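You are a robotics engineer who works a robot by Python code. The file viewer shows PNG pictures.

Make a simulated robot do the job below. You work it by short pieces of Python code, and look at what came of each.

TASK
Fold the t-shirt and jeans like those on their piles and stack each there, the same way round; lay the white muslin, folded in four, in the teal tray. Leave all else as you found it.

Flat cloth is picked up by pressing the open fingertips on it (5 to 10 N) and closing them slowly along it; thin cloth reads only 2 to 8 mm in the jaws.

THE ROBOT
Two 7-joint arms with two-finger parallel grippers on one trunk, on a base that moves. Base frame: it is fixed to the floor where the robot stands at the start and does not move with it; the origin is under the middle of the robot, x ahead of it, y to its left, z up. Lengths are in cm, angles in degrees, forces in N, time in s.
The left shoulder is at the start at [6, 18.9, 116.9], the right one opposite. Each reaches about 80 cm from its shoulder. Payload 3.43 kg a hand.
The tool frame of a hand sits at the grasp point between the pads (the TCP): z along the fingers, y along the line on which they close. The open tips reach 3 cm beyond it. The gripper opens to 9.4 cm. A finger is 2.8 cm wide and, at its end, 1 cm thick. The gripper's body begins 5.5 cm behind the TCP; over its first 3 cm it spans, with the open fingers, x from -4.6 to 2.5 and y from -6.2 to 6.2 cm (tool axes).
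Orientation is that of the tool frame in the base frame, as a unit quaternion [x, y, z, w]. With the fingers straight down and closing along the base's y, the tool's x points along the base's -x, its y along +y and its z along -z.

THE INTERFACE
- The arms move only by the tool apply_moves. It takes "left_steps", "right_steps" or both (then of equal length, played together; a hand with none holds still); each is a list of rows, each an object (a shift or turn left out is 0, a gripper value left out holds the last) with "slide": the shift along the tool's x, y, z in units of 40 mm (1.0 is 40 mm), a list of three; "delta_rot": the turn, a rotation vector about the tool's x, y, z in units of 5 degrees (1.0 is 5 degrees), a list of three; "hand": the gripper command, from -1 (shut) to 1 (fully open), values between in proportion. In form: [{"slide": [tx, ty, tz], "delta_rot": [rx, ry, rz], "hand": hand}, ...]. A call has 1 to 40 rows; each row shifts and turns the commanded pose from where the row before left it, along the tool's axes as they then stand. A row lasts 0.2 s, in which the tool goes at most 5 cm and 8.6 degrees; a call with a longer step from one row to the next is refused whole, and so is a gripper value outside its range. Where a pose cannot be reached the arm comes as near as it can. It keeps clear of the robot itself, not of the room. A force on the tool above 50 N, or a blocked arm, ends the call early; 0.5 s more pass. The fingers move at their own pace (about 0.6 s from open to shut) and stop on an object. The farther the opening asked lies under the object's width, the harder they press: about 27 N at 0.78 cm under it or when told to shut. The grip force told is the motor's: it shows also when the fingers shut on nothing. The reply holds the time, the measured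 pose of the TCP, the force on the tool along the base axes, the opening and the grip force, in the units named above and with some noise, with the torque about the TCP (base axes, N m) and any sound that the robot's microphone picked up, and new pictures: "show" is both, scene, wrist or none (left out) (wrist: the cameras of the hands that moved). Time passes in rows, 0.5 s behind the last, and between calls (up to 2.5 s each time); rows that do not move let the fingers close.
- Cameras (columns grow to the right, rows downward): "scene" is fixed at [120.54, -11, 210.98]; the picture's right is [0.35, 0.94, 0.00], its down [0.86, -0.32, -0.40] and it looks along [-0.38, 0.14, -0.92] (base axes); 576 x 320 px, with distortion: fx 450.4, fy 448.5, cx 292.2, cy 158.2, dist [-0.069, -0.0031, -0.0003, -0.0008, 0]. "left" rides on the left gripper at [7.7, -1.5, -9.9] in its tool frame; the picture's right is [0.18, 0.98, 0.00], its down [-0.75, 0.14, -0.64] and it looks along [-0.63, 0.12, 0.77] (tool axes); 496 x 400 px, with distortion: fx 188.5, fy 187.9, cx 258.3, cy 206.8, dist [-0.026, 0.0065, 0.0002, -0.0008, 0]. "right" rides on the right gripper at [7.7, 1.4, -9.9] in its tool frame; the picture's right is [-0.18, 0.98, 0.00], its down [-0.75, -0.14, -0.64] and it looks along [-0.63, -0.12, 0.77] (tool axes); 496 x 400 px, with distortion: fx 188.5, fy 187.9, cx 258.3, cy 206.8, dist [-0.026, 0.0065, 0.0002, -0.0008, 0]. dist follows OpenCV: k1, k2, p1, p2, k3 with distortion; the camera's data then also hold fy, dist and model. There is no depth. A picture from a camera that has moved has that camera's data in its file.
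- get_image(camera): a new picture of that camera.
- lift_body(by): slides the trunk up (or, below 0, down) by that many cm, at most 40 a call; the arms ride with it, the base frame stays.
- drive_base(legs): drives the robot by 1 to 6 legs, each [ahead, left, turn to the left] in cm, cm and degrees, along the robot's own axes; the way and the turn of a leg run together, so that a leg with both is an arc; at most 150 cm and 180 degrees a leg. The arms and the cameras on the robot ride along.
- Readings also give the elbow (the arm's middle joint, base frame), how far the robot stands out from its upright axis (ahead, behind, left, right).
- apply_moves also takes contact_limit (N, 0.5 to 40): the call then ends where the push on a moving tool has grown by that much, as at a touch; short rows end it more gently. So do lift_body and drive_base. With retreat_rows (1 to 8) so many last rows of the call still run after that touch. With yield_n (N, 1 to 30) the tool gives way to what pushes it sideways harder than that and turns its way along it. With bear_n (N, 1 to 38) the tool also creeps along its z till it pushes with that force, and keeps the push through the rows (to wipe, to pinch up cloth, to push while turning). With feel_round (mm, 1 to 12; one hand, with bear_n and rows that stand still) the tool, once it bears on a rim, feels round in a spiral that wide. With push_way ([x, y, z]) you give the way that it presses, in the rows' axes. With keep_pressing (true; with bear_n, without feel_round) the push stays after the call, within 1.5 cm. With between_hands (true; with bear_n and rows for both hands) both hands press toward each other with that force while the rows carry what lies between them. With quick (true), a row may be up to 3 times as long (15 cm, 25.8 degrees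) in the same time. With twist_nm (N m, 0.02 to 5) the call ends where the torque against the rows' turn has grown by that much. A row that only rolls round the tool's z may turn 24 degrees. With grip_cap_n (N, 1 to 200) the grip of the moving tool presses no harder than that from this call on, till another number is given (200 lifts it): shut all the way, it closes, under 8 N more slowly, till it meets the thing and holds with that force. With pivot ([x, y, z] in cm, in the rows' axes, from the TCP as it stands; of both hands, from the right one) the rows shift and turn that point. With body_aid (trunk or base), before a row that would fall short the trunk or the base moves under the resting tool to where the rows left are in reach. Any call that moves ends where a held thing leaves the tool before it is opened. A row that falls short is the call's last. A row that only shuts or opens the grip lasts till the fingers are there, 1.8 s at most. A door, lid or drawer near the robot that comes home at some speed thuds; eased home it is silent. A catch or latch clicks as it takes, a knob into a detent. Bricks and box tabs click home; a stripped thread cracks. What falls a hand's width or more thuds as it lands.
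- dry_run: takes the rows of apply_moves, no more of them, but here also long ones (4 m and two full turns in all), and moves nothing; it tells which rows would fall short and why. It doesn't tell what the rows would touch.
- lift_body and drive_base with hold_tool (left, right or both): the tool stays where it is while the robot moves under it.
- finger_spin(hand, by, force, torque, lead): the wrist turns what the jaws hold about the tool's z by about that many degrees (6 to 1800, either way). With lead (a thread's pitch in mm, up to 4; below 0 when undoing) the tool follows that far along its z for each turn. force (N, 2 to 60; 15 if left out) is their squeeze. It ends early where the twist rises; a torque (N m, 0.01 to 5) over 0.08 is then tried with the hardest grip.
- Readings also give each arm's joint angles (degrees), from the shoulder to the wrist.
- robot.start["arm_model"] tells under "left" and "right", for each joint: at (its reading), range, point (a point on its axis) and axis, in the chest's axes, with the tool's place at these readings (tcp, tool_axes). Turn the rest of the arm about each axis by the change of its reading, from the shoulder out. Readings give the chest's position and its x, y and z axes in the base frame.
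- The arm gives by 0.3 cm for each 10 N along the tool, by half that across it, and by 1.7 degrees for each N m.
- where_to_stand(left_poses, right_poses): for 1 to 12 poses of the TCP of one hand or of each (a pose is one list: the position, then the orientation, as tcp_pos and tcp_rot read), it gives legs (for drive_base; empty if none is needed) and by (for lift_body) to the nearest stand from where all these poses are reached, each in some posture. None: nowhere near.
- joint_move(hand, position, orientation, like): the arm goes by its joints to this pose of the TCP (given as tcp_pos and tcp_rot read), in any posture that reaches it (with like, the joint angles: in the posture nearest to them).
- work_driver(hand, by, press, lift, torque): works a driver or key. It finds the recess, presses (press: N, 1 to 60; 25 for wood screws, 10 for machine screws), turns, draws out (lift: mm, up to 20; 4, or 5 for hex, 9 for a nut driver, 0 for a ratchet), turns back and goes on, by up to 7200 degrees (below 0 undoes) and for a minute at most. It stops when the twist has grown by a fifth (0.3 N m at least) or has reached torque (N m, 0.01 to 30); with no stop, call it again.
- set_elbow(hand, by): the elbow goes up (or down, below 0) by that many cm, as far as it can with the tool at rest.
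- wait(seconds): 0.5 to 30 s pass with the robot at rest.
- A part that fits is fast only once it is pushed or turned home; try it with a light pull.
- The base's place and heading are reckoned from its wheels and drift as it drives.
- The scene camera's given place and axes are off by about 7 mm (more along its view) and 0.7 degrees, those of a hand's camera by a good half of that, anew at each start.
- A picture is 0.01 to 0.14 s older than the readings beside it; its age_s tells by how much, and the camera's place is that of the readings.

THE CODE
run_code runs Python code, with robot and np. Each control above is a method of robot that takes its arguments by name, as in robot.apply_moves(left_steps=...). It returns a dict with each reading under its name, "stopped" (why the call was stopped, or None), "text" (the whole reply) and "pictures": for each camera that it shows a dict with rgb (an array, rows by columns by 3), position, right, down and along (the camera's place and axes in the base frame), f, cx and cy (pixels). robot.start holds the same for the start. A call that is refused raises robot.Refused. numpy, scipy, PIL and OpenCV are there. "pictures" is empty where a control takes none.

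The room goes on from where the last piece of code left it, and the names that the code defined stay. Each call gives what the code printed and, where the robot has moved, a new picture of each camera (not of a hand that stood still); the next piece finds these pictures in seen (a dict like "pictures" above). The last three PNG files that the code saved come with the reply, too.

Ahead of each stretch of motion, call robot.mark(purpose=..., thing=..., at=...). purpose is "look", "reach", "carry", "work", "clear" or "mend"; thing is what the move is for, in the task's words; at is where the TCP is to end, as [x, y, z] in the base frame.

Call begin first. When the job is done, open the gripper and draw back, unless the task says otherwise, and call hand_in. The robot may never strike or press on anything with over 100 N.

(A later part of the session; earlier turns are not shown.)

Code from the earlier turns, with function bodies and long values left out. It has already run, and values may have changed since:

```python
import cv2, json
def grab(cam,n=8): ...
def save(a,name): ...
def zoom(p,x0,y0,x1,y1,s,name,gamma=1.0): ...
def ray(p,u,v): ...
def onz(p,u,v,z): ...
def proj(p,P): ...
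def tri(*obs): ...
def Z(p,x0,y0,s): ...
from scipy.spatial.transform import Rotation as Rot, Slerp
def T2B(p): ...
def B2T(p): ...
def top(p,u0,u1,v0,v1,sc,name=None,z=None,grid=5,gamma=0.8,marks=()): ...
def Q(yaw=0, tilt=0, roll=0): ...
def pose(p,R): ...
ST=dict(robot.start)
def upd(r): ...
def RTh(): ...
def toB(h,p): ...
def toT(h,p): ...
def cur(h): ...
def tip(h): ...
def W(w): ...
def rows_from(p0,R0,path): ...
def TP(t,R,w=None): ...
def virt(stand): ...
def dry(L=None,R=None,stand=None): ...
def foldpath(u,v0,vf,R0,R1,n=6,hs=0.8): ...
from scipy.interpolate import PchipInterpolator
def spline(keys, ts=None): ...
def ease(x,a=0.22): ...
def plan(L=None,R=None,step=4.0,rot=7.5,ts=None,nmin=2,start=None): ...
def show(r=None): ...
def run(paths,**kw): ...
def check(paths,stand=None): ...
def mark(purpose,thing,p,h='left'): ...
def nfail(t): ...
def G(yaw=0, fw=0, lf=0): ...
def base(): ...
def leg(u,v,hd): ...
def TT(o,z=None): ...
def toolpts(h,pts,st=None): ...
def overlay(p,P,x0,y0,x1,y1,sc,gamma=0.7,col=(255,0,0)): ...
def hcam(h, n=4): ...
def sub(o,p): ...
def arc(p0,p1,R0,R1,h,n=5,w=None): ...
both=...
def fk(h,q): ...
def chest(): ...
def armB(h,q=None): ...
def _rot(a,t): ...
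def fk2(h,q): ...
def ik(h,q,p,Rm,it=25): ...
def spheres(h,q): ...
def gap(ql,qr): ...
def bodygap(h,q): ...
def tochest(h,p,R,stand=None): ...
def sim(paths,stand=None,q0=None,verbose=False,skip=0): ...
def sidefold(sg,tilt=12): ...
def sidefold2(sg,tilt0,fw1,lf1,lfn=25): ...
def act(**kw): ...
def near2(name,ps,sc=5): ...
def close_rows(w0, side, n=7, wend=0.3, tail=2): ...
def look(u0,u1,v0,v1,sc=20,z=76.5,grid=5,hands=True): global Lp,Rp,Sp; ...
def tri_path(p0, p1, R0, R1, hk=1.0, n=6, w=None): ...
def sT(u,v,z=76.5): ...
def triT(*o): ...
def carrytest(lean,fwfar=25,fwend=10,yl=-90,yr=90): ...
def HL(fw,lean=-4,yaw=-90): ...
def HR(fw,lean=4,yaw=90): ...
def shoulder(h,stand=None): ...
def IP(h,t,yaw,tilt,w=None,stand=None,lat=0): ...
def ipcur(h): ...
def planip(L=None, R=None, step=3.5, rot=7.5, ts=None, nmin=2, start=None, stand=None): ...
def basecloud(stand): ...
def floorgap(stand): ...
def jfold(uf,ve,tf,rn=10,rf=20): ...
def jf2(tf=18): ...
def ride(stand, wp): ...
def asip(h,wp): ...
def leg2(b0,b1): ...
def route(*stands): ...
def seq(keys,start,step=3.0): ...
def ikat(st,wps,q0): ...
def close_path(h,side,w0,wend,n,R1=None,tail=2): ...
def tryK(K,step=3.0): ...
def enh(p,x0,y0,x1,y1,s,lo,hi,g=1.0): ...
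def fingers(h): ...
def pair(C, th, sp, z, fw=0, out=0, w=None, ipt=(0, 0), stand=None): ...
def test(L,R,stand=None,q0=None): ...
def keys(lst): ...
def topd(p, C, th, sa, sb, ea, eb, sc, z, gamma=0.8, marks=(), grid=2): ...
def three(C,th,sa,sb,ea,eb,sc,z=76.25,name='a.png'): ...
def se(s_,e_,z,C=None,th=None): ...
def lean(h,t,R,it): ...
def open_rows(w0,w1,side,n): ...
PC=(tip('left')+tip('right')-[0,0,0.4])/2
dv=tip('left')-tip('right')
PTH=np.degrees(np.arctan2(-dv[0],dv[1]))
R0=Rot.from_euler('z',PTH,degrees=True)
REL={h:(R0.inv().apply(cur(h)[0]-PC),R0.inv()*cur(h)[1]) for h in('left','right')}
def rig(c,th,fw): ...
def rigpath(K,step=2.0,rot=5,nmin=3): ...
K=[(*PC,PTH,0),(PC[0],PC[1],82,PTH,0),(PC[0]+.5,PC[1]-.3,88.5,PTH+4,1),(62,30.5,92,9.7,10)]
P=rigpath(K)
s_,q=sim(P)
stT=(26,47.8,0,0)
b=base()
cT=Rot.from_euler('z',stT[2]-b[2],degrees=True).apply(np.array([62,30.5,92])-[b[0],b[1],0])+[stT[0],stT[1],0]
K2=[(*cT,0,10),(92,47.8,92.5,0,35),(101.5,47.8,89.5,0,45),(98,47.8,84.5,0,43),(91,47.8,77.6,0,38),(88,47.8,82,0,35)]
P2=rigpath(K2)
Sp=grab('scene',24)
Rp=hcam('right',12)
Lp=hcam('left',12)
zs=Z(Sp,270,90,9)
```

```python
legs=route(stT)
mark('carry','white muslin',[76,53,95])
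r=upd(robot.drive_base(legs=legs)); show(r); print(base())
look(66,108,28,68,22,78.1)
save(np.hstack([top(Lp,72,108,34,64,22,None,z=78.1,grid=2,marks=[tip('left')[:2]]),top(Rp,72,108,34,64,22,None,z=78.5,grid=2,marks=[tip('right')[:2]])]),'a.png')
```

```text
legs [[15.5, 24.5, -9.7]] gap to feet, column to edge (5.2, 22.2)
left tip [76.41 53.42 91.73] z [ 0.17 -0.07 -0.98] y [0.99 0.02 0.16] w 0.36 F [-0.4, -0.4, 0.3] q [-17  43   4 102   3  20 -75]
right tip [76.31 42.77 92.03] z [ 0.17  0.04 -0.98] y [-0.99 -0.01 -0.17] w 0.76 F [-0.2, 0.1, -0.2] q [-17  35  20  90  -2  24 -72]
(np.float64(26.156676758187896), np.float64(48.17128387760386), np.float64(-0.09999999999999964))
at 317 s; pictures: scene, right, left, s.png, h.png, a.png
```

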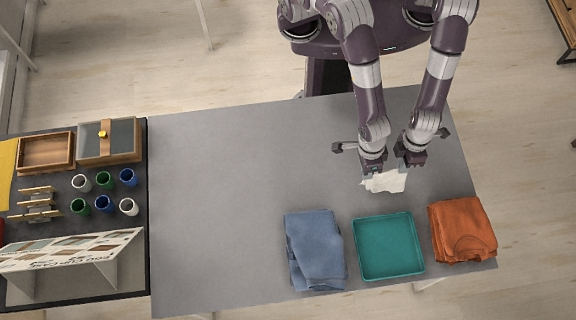

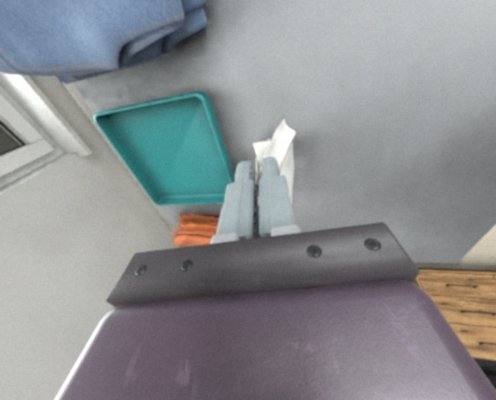

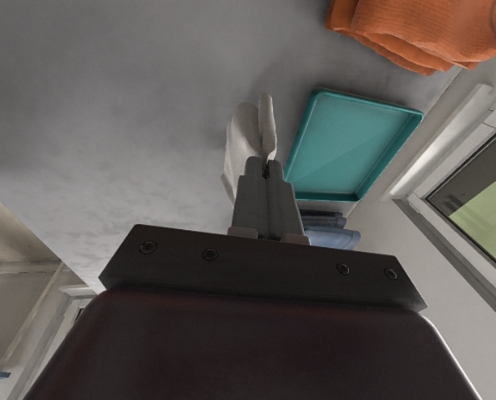

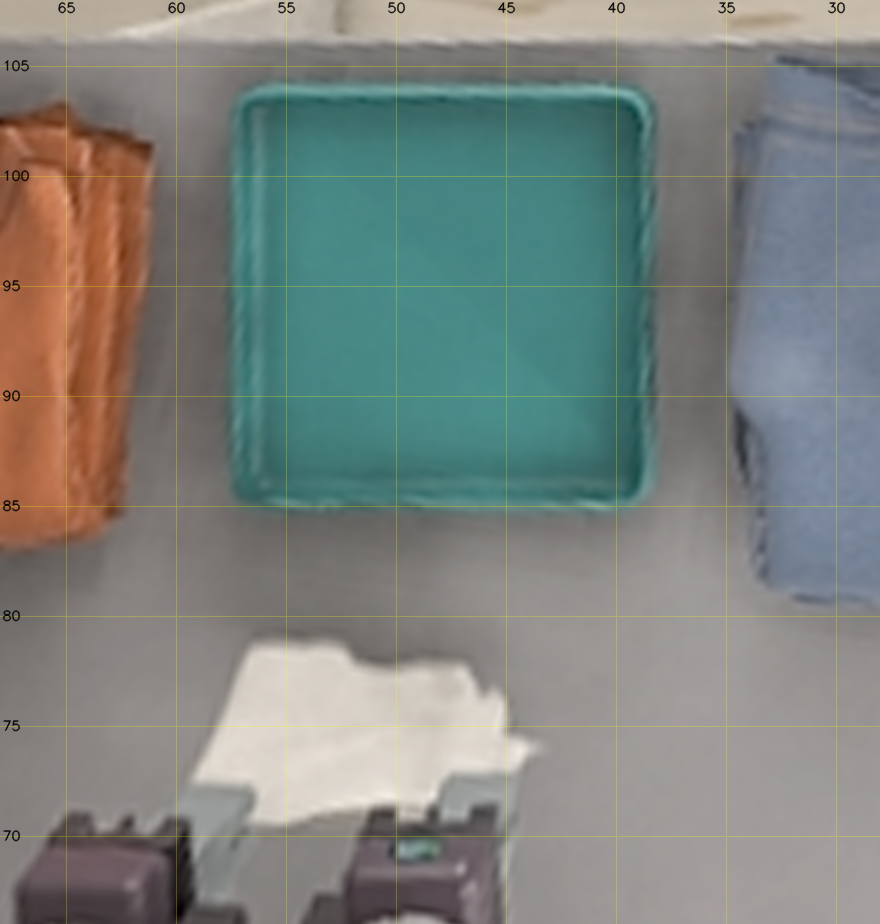

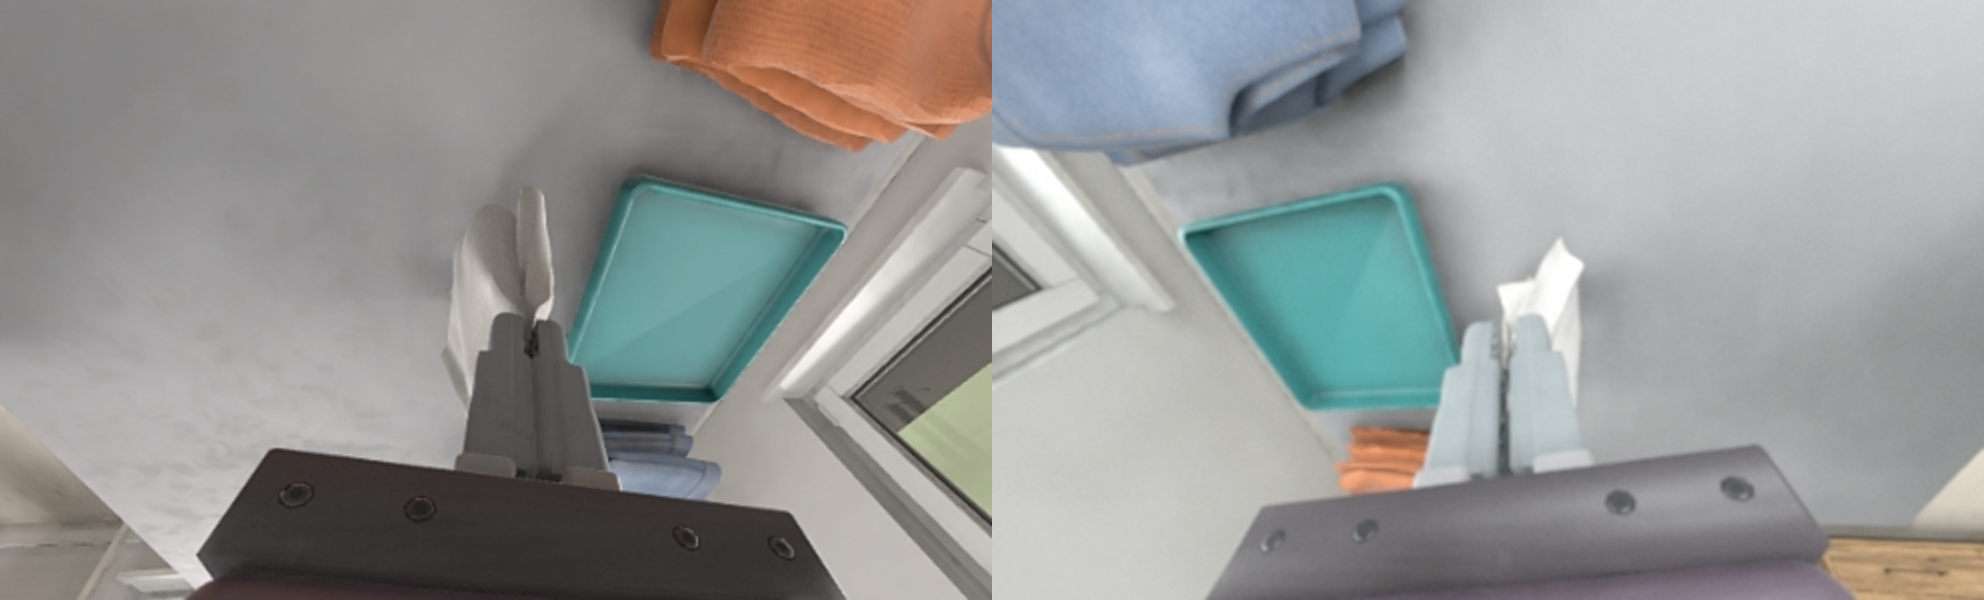

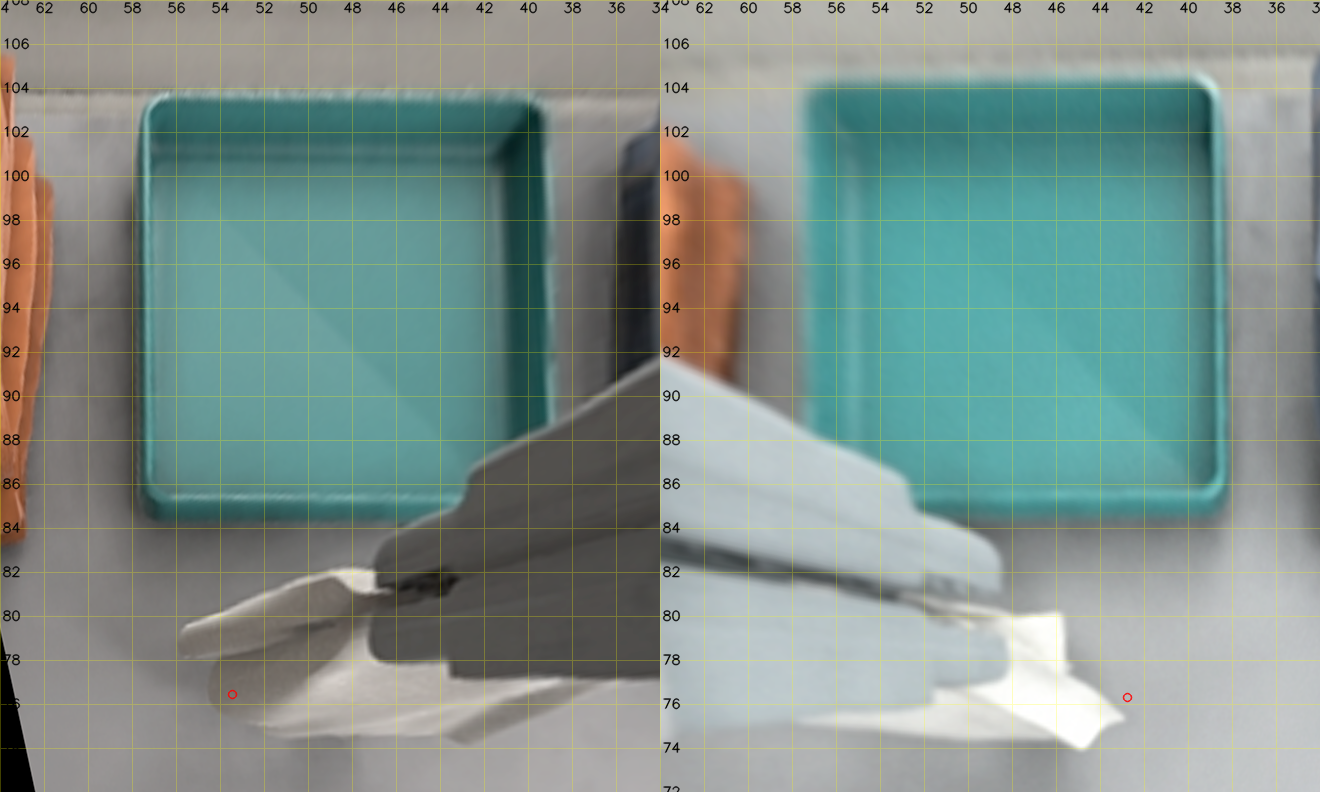

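```python
def rigcur():
    R=cur('left')[1]*REL['left'][1].inv(); c=cur('left')[0]-R.apply(REL['left'][0]); x=R.apply([1,0,0])
    return (*c,np.degrees(np.arctan2(x[1],x[0])),np.degrees(np.arcsin(x[2])))
k0=rigcur(); print(np.round(k0,1))
K=[k0,(90,47.6,92.3,0,30),(102.5,47.4,91,0,48)]
P=rigpath(K,step=2.5); s_,q=sim(P); print(s_); t_=check(P)
P2=rigpath([K[-1],(105.5,47.4,88,0,55),(101,47.4,85.5,0,50),(90,47.6,77.8,0,38)]); check({h:P[h]+P2[h] for h in P})
if 'every row' in t_ and s_['gap']>1.5:
    mark('carry','white muslin',P['left'][-1][0])
    r=run(P)
    Sp=grab('scene'); Lp=hcam('left'); Rp=hcam('right'); both(Lp,Rp,'h.png'); zoom(Sp,335,190,445,310,8,'s.png',0.9)
```

```text
[76.4 48.2 91.8  0.   9.3]
{'gap': 2.3, 'at': 11, 'err': [0.0, 0.0], 'body': 24.7}
13 rows: every row is in reach
31 rows: every row is in reach
["left joints allow a turn about the tool's z of: [170.0, -150.0]", "right joints allow a turn about the tool's z of: [230.0, -170.0]", 'stops so far: 1']
left tip [102.47  52.53  91.05] z [ 0.75 -0.07 -0.66] y [0.66 0.02 0.75] w 0.36 F [-0.5, -0.3, 0.3] q [-14  65  22  40 -59   8 -21]
right tip [102.14  42.16  91.32] z [ 0.75  0.04 -0.67] y [-0.67 -0.01 -0.75] w 0.23 F [0.3, 0.1, 0.2] q [-12  64  26  35 -48  10 -35]
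at 321 s; pictures: scene, right, left, h.png, s.png
```

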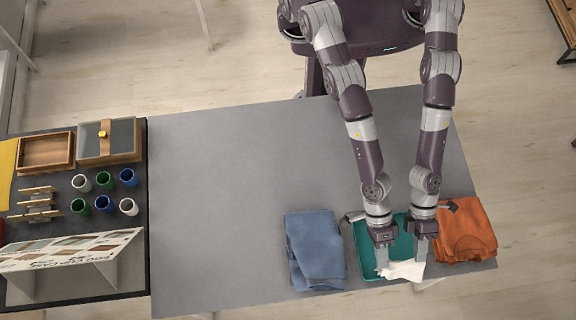

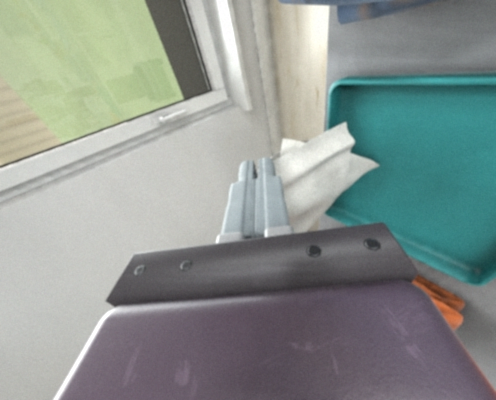

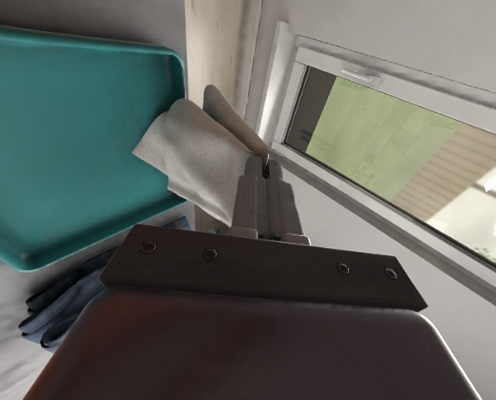

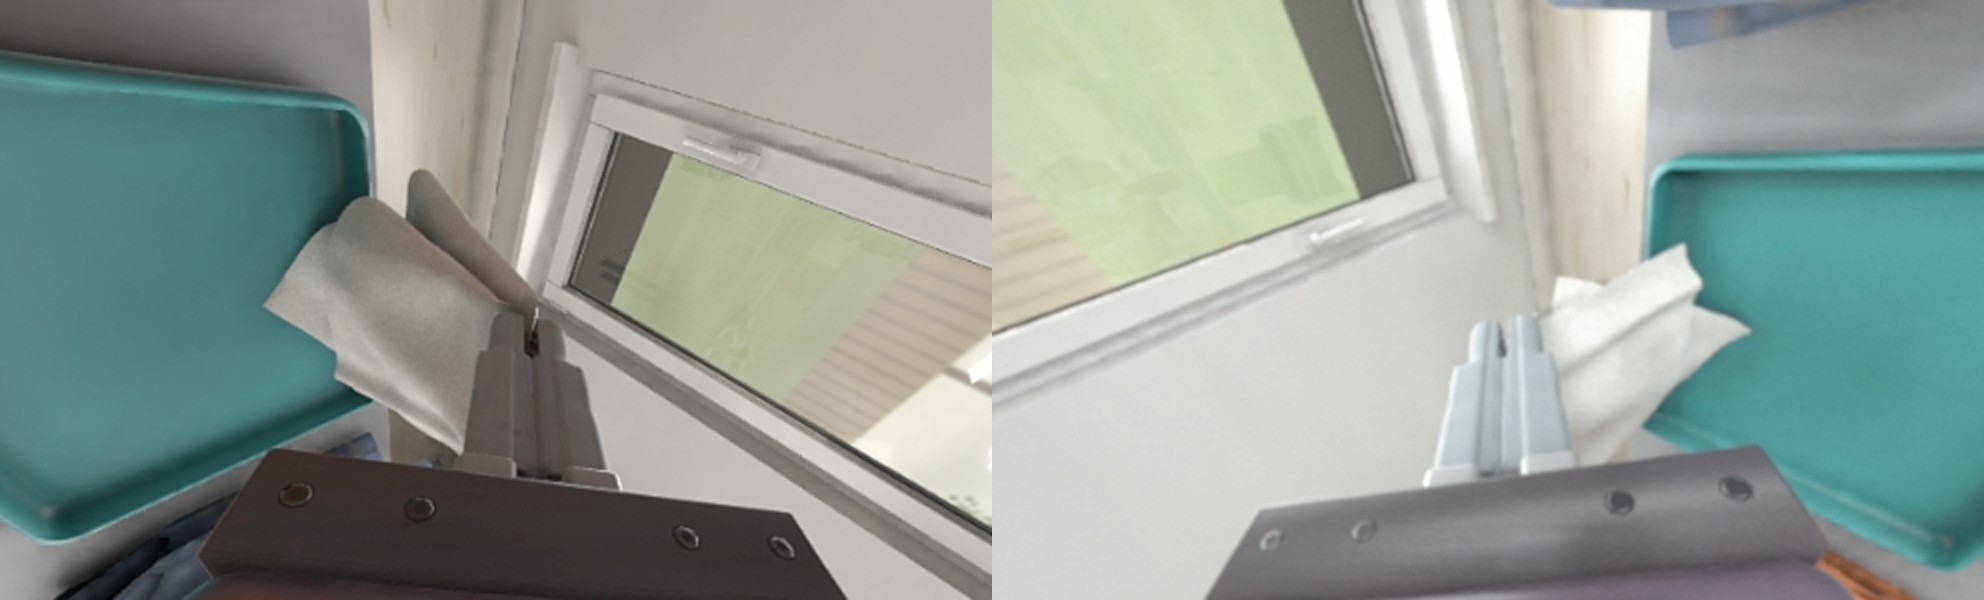

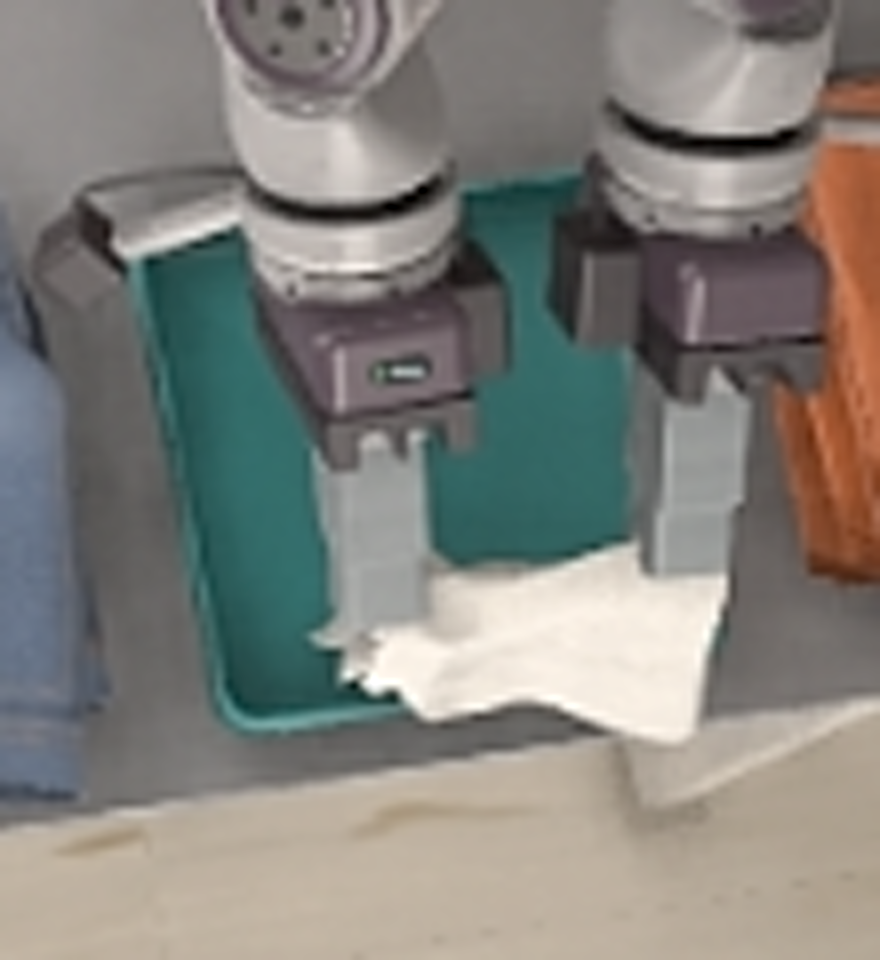

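```python
Sp=grab('scene',16); Rp=hcam('right',12); Lp=hcam('left',12)
save(enh(Lp,115,70,285,240,6,40,210),'a.png'); save(enh(Rp,235,100,395,250,6,120,256,1.5),'b.png'); save(enh(Sp,365,250,435,290,14,150,256,1.5),'s.png')
print(triT((Lp,132,152.5),(Rp,379.5,165)))
print(triT((Lp,168,189),(Rp,346.5,121.5)),triT((Lp,168,177),(Rp,354.5,143)))
print({k:v for k,v in ST.items() if 'grip' in k or 'width' in k})
```

```text
(array([98.63, 47.76, 76.07]), [0.06, 0.06])
(array([101.8 ,  42.39,  78.03]), [0.55, 0.55]) (array([101.24,  44.66,  78.15]), [0.13, 0.13])
{'left_width': 0.36, 'left_gripper_force': 3.6, 'right_width': 0.23, 'right_gripper_force': 11.2}
at 321 s; pictures: a.png, b.png, s.png
```

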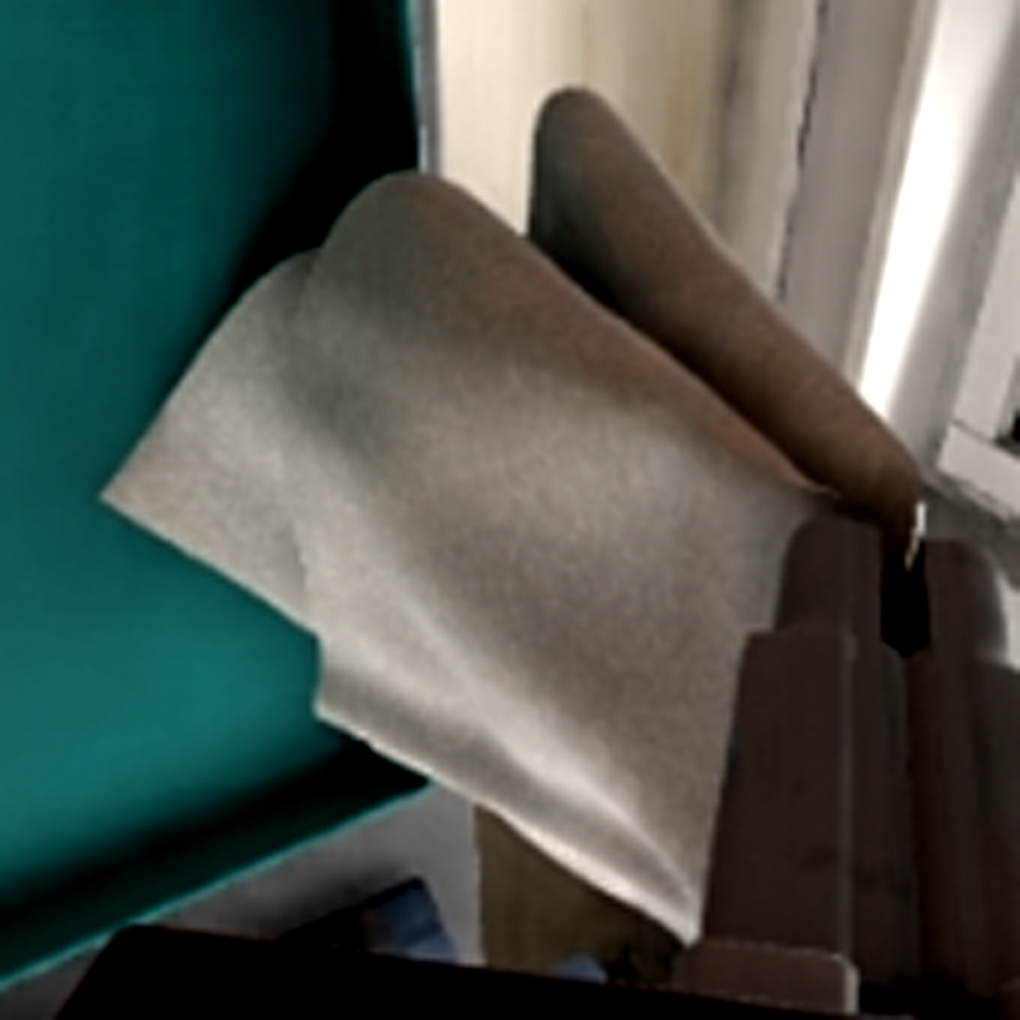

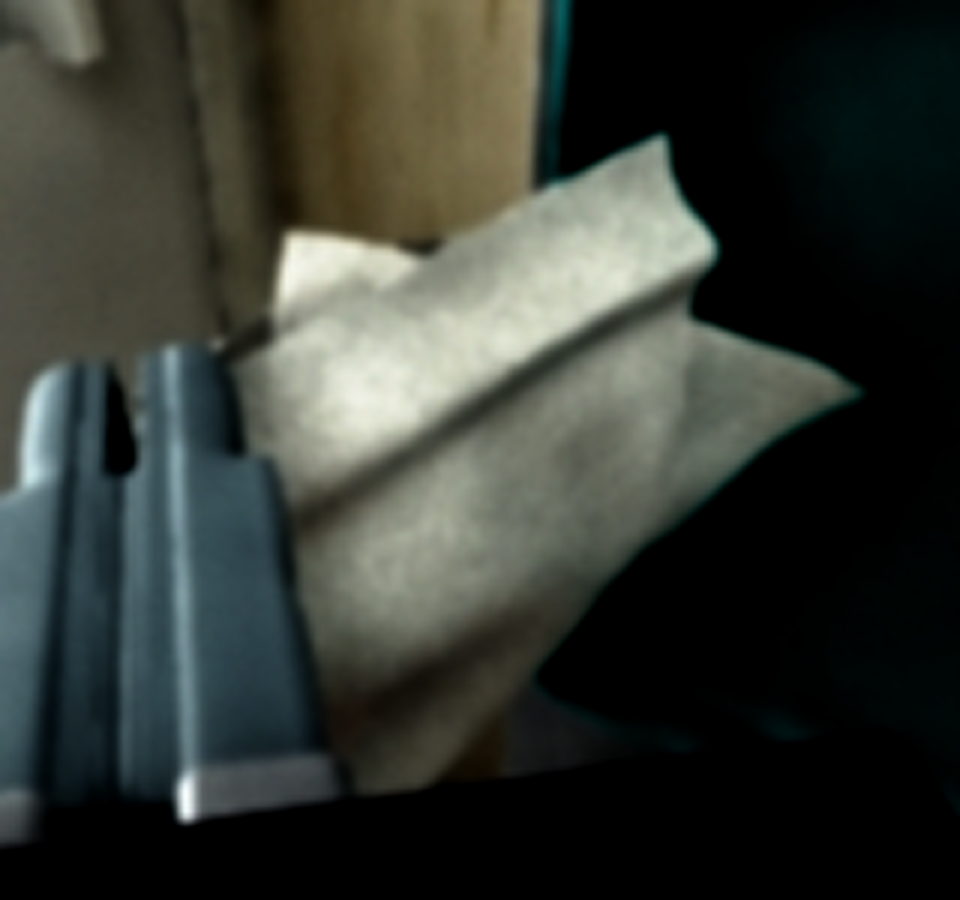

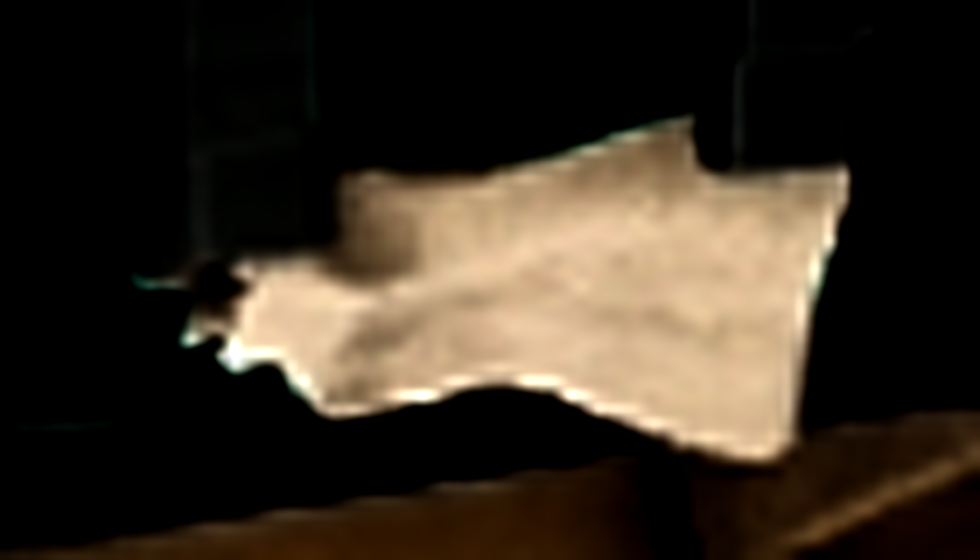

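```python
def rig(c,th,fw,ro=0):
    Rr=Rot.from_euler('z',th,degrees=True)*Rot.from_euler('y',-fw,degrees=True)*Rot.from_euler('x',ro,degrees=True)
    return {h:(np.array(c,float)+Rr.apply(REL[h][0]),Rr*REL[h][1],None) for h in REL}
def rigpath(K,step=2.0,rot=5,nmin=3):
    K=np.array([tuple(k)+(0,)*(6-len(k)) for k in K],float); ts=np.r_[0,np.cumsum(np.maximum(np.linalg.norm(np.diff(K[:,:3],axis=0),axis=1),0.4*np.linalg.norm(np.diff(K[:,3:],axis=0),axis=1))+.05)]; f=PchipInterpolator(ts/ts[-1],K)
    for n in range(nmin,200):
        X=[f(ease(i/n)) for i in range(n+1)]; o=[rig(x[:3],*x[3:]) for x in X]
        if all(np.linalg.norm(a[h][0]-b[h][0])<=step and np.degrees((a[h][1].inv()*b[h][1]).magnitude())<=rot for a,b in zip(o,o[1:]) for h in REL): break
    return {h:[x[h] for x in o[1:]] for h in REL}
def rigcur():
    R=cur('left')[1]*REL['left'][1].inv(); c=cur('left')[0]-R.apply(REL['left'][0]); e=R.as_euler('ZYX',degrees=True)
    return (*c,e[0],-e[1],e[2])
k0=rigcur(); print(np.round(k0,1))
for end in[(76,60,98,0,15,60),(80,58,99,0,25,60),(74,64,98,0,10,60),(78,56,99,0,20,55),(84,56,100,0,30,60),(76,60,98,-15,15,60),(76,60,98,15,15,60)]:
    K=[k0,(101,47.6,95.5,0,45,2),(np.array(end)*.55+np.array((101,47.6,99,0,45,0))*.45),end]
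    P=rigpath(K,step=2.5,rot=6); s_,q=sim(P); print(end,s_,q['left'].round(),q['right'].round()); check(P)
```

```text
[102.5  47.3  91.1  -0.   48.1  -0.2]
(76, 60, 98, 0, 15, 60) {'gap': 2.3, 'at': 0, 'err': [6.6, 1.7], 'body': 21.4} [-28.  52. -24. 122. -62.  53. -10.] [ -11.   34.   55.   58.   90.   53. -160.]
20 rows: left hand would fall short: row 14, 15, 16, 17, 18, 19 (row 14: joint 6 at its end (1 is at the shoulder); short by 1.7 cm and 5.0 degrees; the last pose is in reach with the trunk moved by -10.0 cm; with body_aid the robot looks for a place from which the rows are in reach)
right hand would fall short: row 18, 19 (row 18: joint 6 at its end (1 is at the shoulder); short by 0.6 cm and 2.0 degrees; another posture of the arm reaches the last pose; with body_aid the robot looks for a place from which the rows are in reach)
(80, 58, 99, 0, 25, 60) {'gap': 2.3, 'at': 0, 'err': [6.9, 1.9], 'body': 22.2} [-28.  53. -24. 117. -66.  53.  -3.] [  -8.   39.   51.   53.   90.   53. -167.]
19 rows: left hand would fall short: row 13, 14, 15, 16, 17, 18 (row 13: joint 6 at its end (1 is at the shoulder); short by 1.1 cm and 3.0 degrees; the last pose is in reach with the trunk moved by -10.0 cm; with body_aid the robot looks for a place from which the rows are in reach)
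right hand would fall short: row 17 (row 17: joint 6, 7 at its end (1 is at the shoulder); short by 0.6 cm and 2.0 degrees; another posture of the arm reaches the last pose; with body_aid the robot looks for a place from which the rows are in reach)
(74, 64, 98, 0, 10, 60) {'gap': 2.3, 'at': 0, 'err': [5.8, 1.1], 'body': 21.4} [-24.  50. -24. 126. -63.  53. -14.] [ -16.   31.   64.   50.   90.   53. -152.]
22 rows: left hand would fall short: row 15, 16, 17, 18, 19, 20 (row 15: joint 6 at its end (1 is at the shoulder); short by 0.7 cm and 2.0 degrees; another posture of the arm reaches the last pose; with body_aid the robot looks for a place from which the rows are in reach)
right hand would fall short: row 21 (row 21: joint 6 at its end (1 is at the shoulder); short by 0.5 cm and 2.0 degrees; another posture of the arm reaches the last pose; with body_aid the robot looks for a place from which the rows are in reach)
(78, 56, 99, 0, 20, 55) {'gap': 2.3, 'at': 0, 'err': [5.9, 0.8], 'body': 21.9} [-30.  52. -24. 117. -60.  53.  -8.] [  -5.   44.   28.   79.   89.   53. -170.]
19 rows: left hand would fall short: row 14, 15, 16, 17, 18 (row 14: joint 6 at its end (1 is at the shoulder); short by 1.7 cm and 5.0 degrees; the last pose is in reach with the trunk moved by -10.0 cm; with body_aid the robot looks for a place from which the rows are in reach)
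(84, 56, 100, 0, 30, 60) {'gap': 2.3, 'at': 0, 'err': [7.6, 2.3], 'body': 23.7} [-29.  56. -24. 110. -67.  53.  -2.] [  -5.   49.   33.   59.   89.   53. -170.]
19 rows: left hand would fall short: row 13, 14, 15, 16, 17, 18 (row 13: joint 6 at its end (1 is at the shoulder); short by 1.3 cm and 5.0 degrees; the last pose is in reach with the trunk moved by -10.0 cm; with body_aid the robot looks for a place from which the rows are in reach)
right hand would fall short: row 17, 18 (row 17: joint 6, 7 at its end (1 is at the shoulder); short by 0.8 cm and 3.0 degrees; another posture of the arm reaches the last pose; with body_aid the robot looks for a place from which the rows are in reach)
(76, 60, 98, -15, 15, 60) {'gap': 2.3, 'at': 0, 'err': [26.0, 0.0], 'body': 8.7} [-30.  73. -24. 145. -78.  53.   1.] [ -12.   25.   67.   62.  110.   51. -170.]
20 rows: left hand would fall short: row 16, 17, 18, 19 (row 16: joint 6 at its end (1 is at the shoulder); short by 1.8 cm and 5.0 degrees; another posture of the arm reaches the last pose; with body_aid the robot looks for a place from which the rows are in reach)
(76, 60, 98, 15, 15, 60) {'gap': 2.3, 'at': 0, 'err': [9.2, 4.3], 'body': 22.5} [-26.  52. -24. 119. -53.  53.  -7.] [ -12.   74.  -24.   99.   80.   53. -164.]
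22 rows: left hand would fall short: row 13, 14, 15, 16, 17, 18, 19, 20 (row 13: joint 6 at its end (1 is at the shoulder); short by 0.5 cm and 1.0 degrees; the last pose is in reach with the trunk moved by -10.0 cm; with body_aid the robot looks for a place from which the rows are in reach)
right hand would fall short: row 17, 18, 19, 20 (row 17: joint 6 at its end (1 is at the shoulder); short by 0.8 cm and 3.0 degrees; another posture of the arm reaches the last pose; with body_aid the robot looks for a place from which the rows are in reach)
at 321 s; pictures: scene
```

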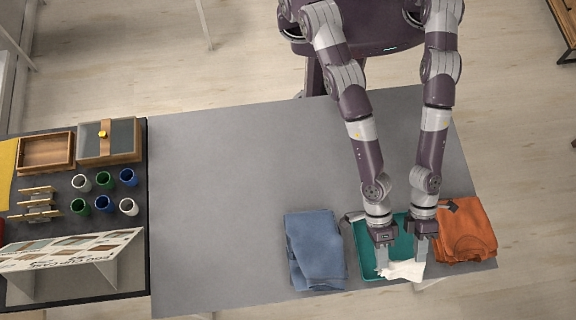

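```python
res=[]
for th in(-30,-45,-60,-75):
  for c in[(72,48,97),(78,48,97),(78,54,97),(78,42,97),(84,48,98)]:
    for ro in(55,):
        end=(*c,th,0,ro)
        K=[k0,(100,47.6,95.5,0,48,0),(90,(48+c[1])/2,97.5,th*.35,45,ro*.25),(c[0]+3,c[1],c[2],th*.8,20,ro*.75),end]
        P=rigpath(K,step=3,rot=7); s_,q=sim(P); print(end,s_,q['left'].round(),q['right'].round())
```

```text
(72, 48, 97, -30, 0, 55) {'gap': 2.1, 'at': 14, 'err': [4.2, 0.0], 'body': 13.9} [-43.  54. -24. 118. -60.  53. -33.] [  3.  10.  72.  84. -72. -52.  15.]
(78, 48, 97, -30, 0, 55) {'gap': 2.2, 'at': 13, 'err': [4.5, 0.0], 'body': 19.2} [-38.  59. -24. 107. -61.  53. -41.] [  2.  26.  54.  82. -74. -51.  20.]
(78, 54, 97, -30, 0, 55) {'gap': 2.1, 'at': 15, 'err': [2.8, 0.0], 'body': 19.0} [-33.  57. -24. 112. -65.  53. -40.] [ -8.  25.  56.  80. -65. -47.  20.]
(78, 42, 97, -30, 0, 55) {'gap': 2.2, 'at': 13, 'err': [6.1, 0.0], 'body': 20.0} [-42.  61. -24. 100. -58.  53. -42.] [ 12.  29.  49.  84. -84. -54.  21.]
(84, 48, 98, -30, 0, 55) {'gap': 2.2, 'at': 14, 'err': [5.1, 0.0], 'body': 22.3} [-34.  63. -24.  94. -61.  53. -50.] [  2.  41.  32.  83. -79. -49.  28.]
(72, 48, 97, -45, 0, 55) {'gap': 1.3, 'at': 18, 'err': [1.4, 0.2], 'body': 9.3} [-45.  47. -12. 115. -69.  53. -35.] [ -6.  -5.  87.  85. -46. -48.  10.]
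(78, 48, 97, -45, 0, 55) {'gap': 2.0, 'at': 18, 'err': [1.4, 0.0], 'body': 14.1} [-40.  53. -12. 103. -69.  53. -43.] [ -4.   5.  82.  73. -53. -43.  18.]
(78, 54, 97, -45, 0, 55) {'gap': 1.9, 'at': 21, 'err': [0.0, 0.0], 'body': 13.5} [-34.  36.  15.  94. -74.  53. -42.] [-15.   3.  88.  64. -43. -37.  19.]
(78, 42, 97, -45, 0, 55) {'gap': 2.0, 'at': 16, 'err': [3.0, 0.0], 'body': 14.8} [-44.  61. -24. 101. -65.  53. -47.] [  7.  10.  74.  79. -63. -48.  17.]
(84, 48, 98, -45, 0, 55) {'gap': 1.9, 'at': 19, 'err': [1.6, 0.0], 'body': 19.9} [-35.  57. -12.  90. -67.  53. -54.] [ -4.  25.  55.  79. -55. -43.  20.]
(72, 48, 97, -60, 0, 55) {'gap': 0.3, 'at': 23, 'err': [0.0, 3.8], 'body': 4.4} [-45.   9.  57.  77. -74.  52. -46.] [ -32.  -16.   93.   88. -162.   41.  167.]
(78, 48, 97, -60, 0, 55) {'gap': 0.5, 'at': 18, 'err': [0.0, 4.5], 'body': 9.1} [-40.  21.  45.  74. -76.  49. -51.] [ -27.   -8.   93.   71. -162.   31.  162.]
(78, 54, 97, -60, 0, 55) {'gap': 1.2, 'at': 20, 'err': [0.0, 2.6], 'body': 9.2} [-33.  13.  52.  79. -84.  44. -48.] [ -33.   -3.   93.   64. -162.   30.  165.]
(78, 42, 97, -60, 0, 55) {'gap': 1.5, 'at': 23, 'err': [0.0, 0.2], 'body': 10.6} [-45.  37.  24.  77. -71.  53. -52.] [ -2.  -7.  93.  75. -36. -41.  13.]
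(84, 48, 98, -60, 0, 55) {'gap': 1.8, 'at': 25, 'err': [0.0, 0.0], 'body': 15.1} [-35.  35.  28.  72. -74.  47. -59.] [-12.   3.  90.  57. -31. -29.  17.]
(72, 48, 97, -75, 0, 55) {'gap': 0.4, 'at': 22, 'err': [0.0, 0.6], 'body': 3.9} [-43.  -1.  65.  82. -89.  41. -45.] [ -36.  -13.   93.   86. -152.   45.  170.]
(78, 48, 97, -75, 0, 55) {'gap': 1.6, 'at': 23, 'err': [0.0, 0.3], 'body': 8.4} [-37.  14.  50.  80. -93.  38. -47.] [ -28.   -6.   93.   72. -160.   37.  170.]
(78, 54, 97, -75, 0, 55) {'gap': 1.7, 'at': 23, 'err': [0.0, 0.0], 'body': 8.1} [ -29.    3.   61.   81. -102.   33.  -44.] [ -38.   -1.   93.   62. -144.   34.  161.]
(78, 42, 97, -75, 0, 55) {'gap': 0.7, 'at': 23, 'err': [0.0, 2.1], 'body': 8.3} [-43.  25.  39.  77. -84.  42. -52.] [ -22.   -9.   93.   78. -162.   39.  169.]
(84, 48, 98, -75, 0, 55) {'gap': 1.6, 'at': 24, 'err': [0.0, 0.3], 'body': 12.9} [-32.  34.  21.  87. -94.  35. -51.] [ -23.    0.   93.   55. -162.   27.  168.]
at 321 s; pictures: none, as the robot has not moved
```

```python
out=[]
for th in(-55,-65,-75):
  for c in[(86,48,97),(90,48,97),(90,52,97),(94,50,97),(90,45,97)]:
    for ro in(65,):
        end=(*c,th,0,ro)
        K=[k0,(101.5,47.6,95,0,48,0),((c[0]+102)/2,(48+c[1])/2,97,th*.35,46,ro*.27),(c[0]+2,c[1],c[2],th*.8,22,ro*.78),end]
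        P=rigpath(K,step=3,rot=7); s_,q=sim(P); ok=s_['gap']>=1.7 and max(s_['err'])<0.2
        print(end,s_,q['left'].round(),q['right'].round(),check(P)[:30] if ok else '')
```

```text
(86, 48, 97, -55, 0, 65) {'gap': 2.0, 'at': 15, 'err': [1.3, 0.0], 'body': 17.3} [-36.  60. -12.  93. -85.  53. -44.] [ -8.  17.  90.  43. -38. -43.  18.] 
(90, 48, 97, -55, 0, 65) {'gap': 1.6, 'at': 19, 'err': [1.0, 0.0], 'body': 21.5} [-34.  65. -12.  82. -82.  53. -52.] [ -7.  31.  69.  53. -38. -44.  17.] 
20 rows: every row is in reach
(90, 52, 97, -55, 0, 65) {'gap': 1.8, 'at': 19, 'err': [0.1, 0.0], 'body': 21.1} [-31.  56.   4.  78. -86.  53. -49.] [-13.  31.  74.  44. -33. -40.  17.] every row is in reach
(94, 50, 97, -55, 0, 65) {'gap': 1.4, 'at': 19, 'err': [0.4, 0.0], 'body': 25.4} [-30.  71. -12.  70. -80.  53. -60.] [ -9.  47.  44.  61. -36. -43.  16.] 
(90, 45, 97, -55, 0, 65) {'gap': 1.5, 'at': 19, 'err': [1.7, 0.0], 'body': 21.8} [-36.  67. -12.  77. -79.  53. -55.] [ -3.  33.  64.  58. -42. -47.  17.] 
(86, 48, 97, -65, 0, 65) {'gap': 1.3, 'at': 20, 'err': [0.0, 0.0], 'body': 15.5} [-36.  31.  47.  59. -89.  50. -50.] [-15.  14.  93.  46. -15. -41.   6.] 
21 rows: every row is in reach
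(90, 48, 97, -65, 0, 65) {'gap': 1.9, 'at': 20, 'err': [0.0, 0.0], 'body': 18.4} [-33.  42.  34.  58. -88.  48. -54.] [-13.  22.  93.  30. -20. -33.  12.] every row is in reach
21 rows: every row is in reach
(90, 52, 97, -65, 0, 65) {'gap': 1.9, 'at': 20, 'err': [0.0, 0.0], 'body': 18.2} [-29.  35.  41.  60. -93.  45. -51.] [-19.  24.  93.  24. -11. -30.   7.] every row is in reach
21 rows: every row is in reach
(94, 50, 97, -65, 0, 65) {'gap': 1.9, 'at': 20, 'err': [0.0, 0.0], 'body': 22.0} [-29.  51.  21.  59. -88.  45. -58.] [-14.  34.  80.  27. -20. -29.  12.] every row is in reach
21 rows: every row is in reach
(90, 45, 97, -65, 0, 65) {'gap': 1.9, 'at': 20, 'err': [0.0, 0.0], 'body': 18.5} [-36.  47.  28.  56. -84.  50. -57.] [ -8.  21.  93.  32. -27. -35.  15.] every row is in reach
(86, 48, 97, -75, 0, 65) {'gap': 1.2, 'at': 20, 'err': [0.0, 1.3], 'body': 14.0} [ -34.   23.   56.   60. -100.   42.  -47.] [ -24.   14.   93.   45. -162.   40.  169.] 
(90, 48, 97, -75, 0, 65) {'gap': 1.5, 'at': 16, 'err': [0.0, 1.3], 'body': 17.0} [ -31.   34.   42.   61. -101.   40.  -49.] [ -22.   21.   93.   30. -162.   32.  166.] 
21 rows: every row is in reach
(90, 52, 97, -75, 0, 65) {'gap': 1.8, 'at': 17, 'err': [0.0, 0.0], 'body': 17.0} [ -26.   27.   51.   59. -106.   37.  -47.] [ -25.   25.   93.   24. -161.   30.  166.] every row is in reach
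(94, 50, 97, -75, 0, 65) {'gap': 1.7, 'at': 17, 'err': [0.0, 0.4], 'body': 19.9} [ -26.   44.   27.   64. -103.   36.  -50.] [ -21.   35.   93.    4. -162.   20.  164.] 
(90, 45, 97, -75, 0, 65) {'gap': 1.8, 'at': 17, 'err': [0.0, 0.2], 'body': 17.3} [-34.  40.  35.  61. -96.  41. -52.] [-15.  19.  93.  35.   0. -35.  -1.]
at 321 s; pictures: scene
```

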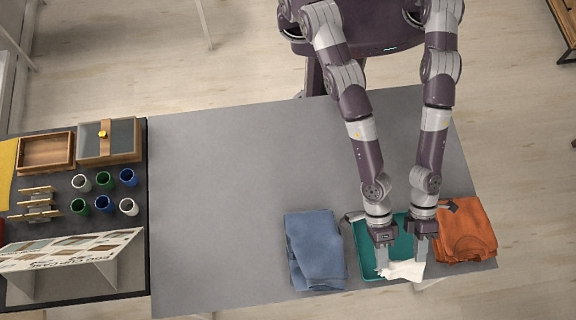

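```python
c=(92,50,97.5); th=-63; ro=65; END=(*c,th,0,ro)
K=[k0,(101.7,47.6,95,0,48,0),((c[0]+102)/2,(48+c[1])/2,97.3,th*.35,46,ro*.27),(c[0]+2,c[1],c[2],th*.8,22,ro*.78),END]; KROLL=K
P=rigpath(K,step=2,rot=5); s_,q=sim(P); print(s_); t_=check(P)
print('lowest right camera',min((p+R.apply([10,1.4,-9.9]))[2] for p,R,w in P['right']))
if 'every row' in t_ and s_['gap']>=1.7:
    mark('mend','white muslin',P['left'][-1][0])
    r=run(P)
    Sp=grab('scene'); Lp=hcam('left'); Rp=hcam('right'); both(Lp,Rp,'h.png'); zoom(Sp,350,170,480,300,7,'s.png',0.9)
```

```text
{'gap': 1.9, 'at': 28, 'err': [0.0, 0.0], 'body': 20.5}
29 rows: every row is in reach
lowest right camera 88.64246644505586
["left joints allow a turn about the tool's z of: [120.0, -250.0]", "right joints allow a turn about the tool's z of: [160.0, -190.0]", 'stops so far: 1']
left tip [ 93.88  50.94 102.22] z [ 0.78  0.4  -0.48] y [ 0.46 -0.89  0.02] w 0.33 F [-1.1, -0.3, -2.3] q [-31  45  28  59 -86  48 -57]
right tip [89.69 48.85 92.96] z [ 0.82  0.42 -0.39] y [-0.46  0.89 -0.01] w 0.23 F [1.2, 0.1, 2.2] q [-14  28  81  35 -22 -33  13]
at 327 s; pictures: scene, right, left, h.png, s.png
```

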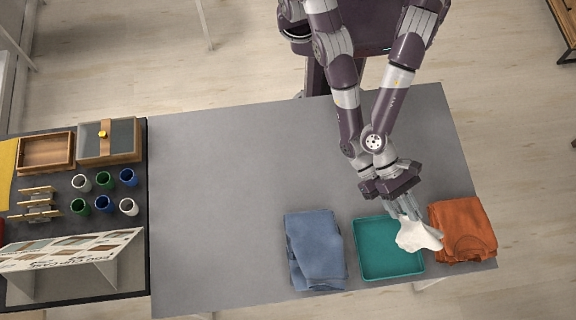

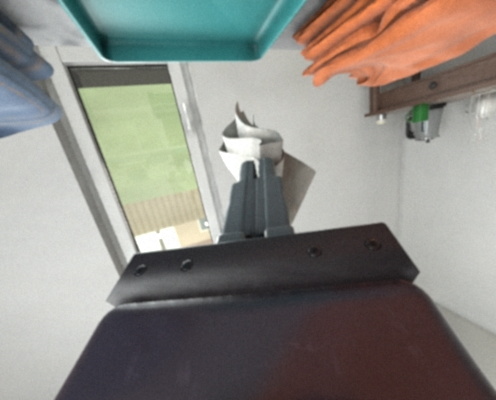

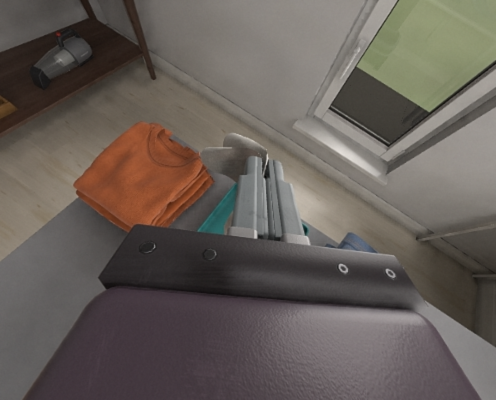

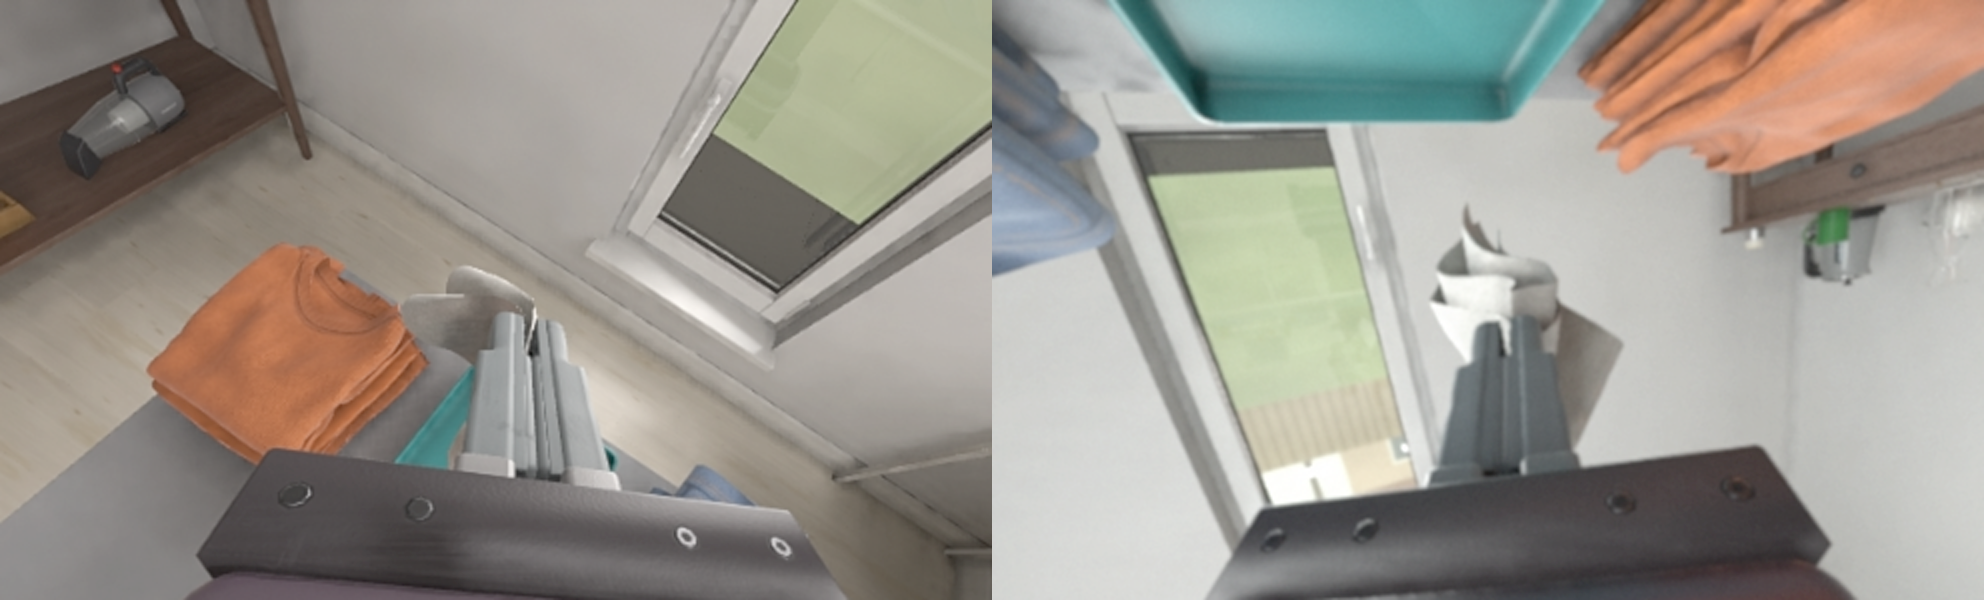

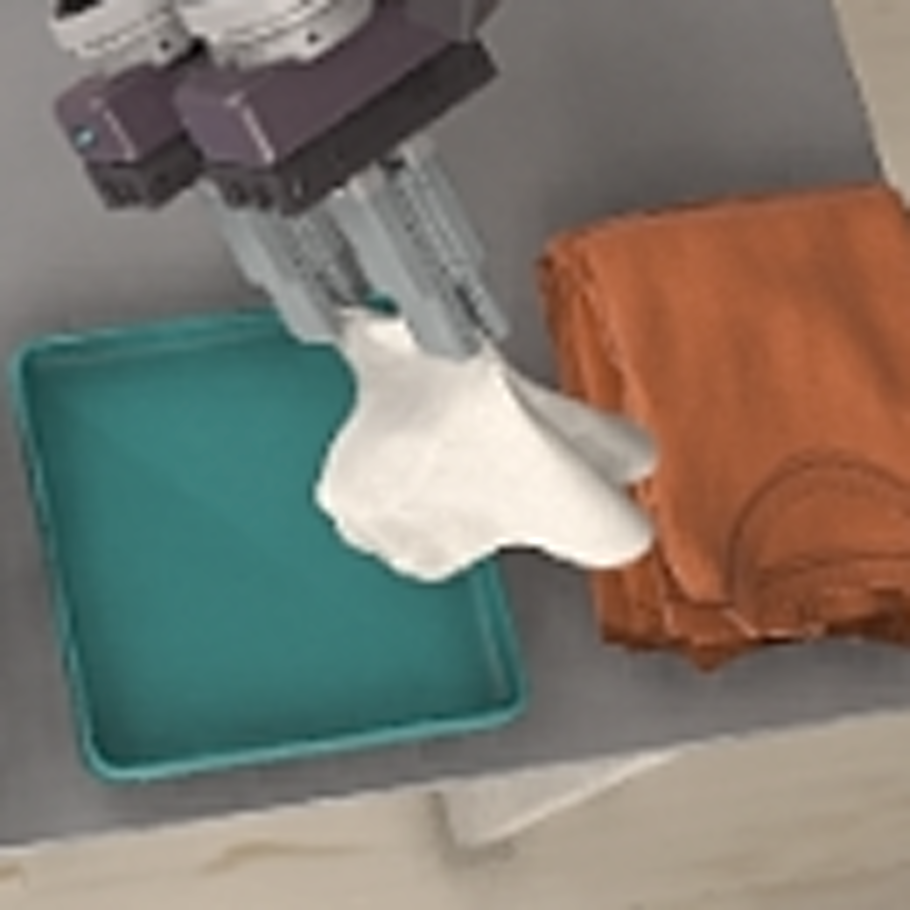

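```python
Rp=hcam('right',20); Lp=hcam('left',12)
a=Rp['rgb'][90:220,200:330].astype(np.float32); a=cv2.resize(a,None,fx=8,fy=8,interpolation=cv2.INTER_LANCZOS4)
a=a+1.2*(a-cv2.GaussianBlur(a,(0,0),9)); save(np.clip((a-40)*1.25,0,255).astype(np.uint8),'a.png')
save(enh(Lp,185,115,305,235,8,40,210),'b.png')
```

```text
at 327 s; pictures: a.png, b.png
```

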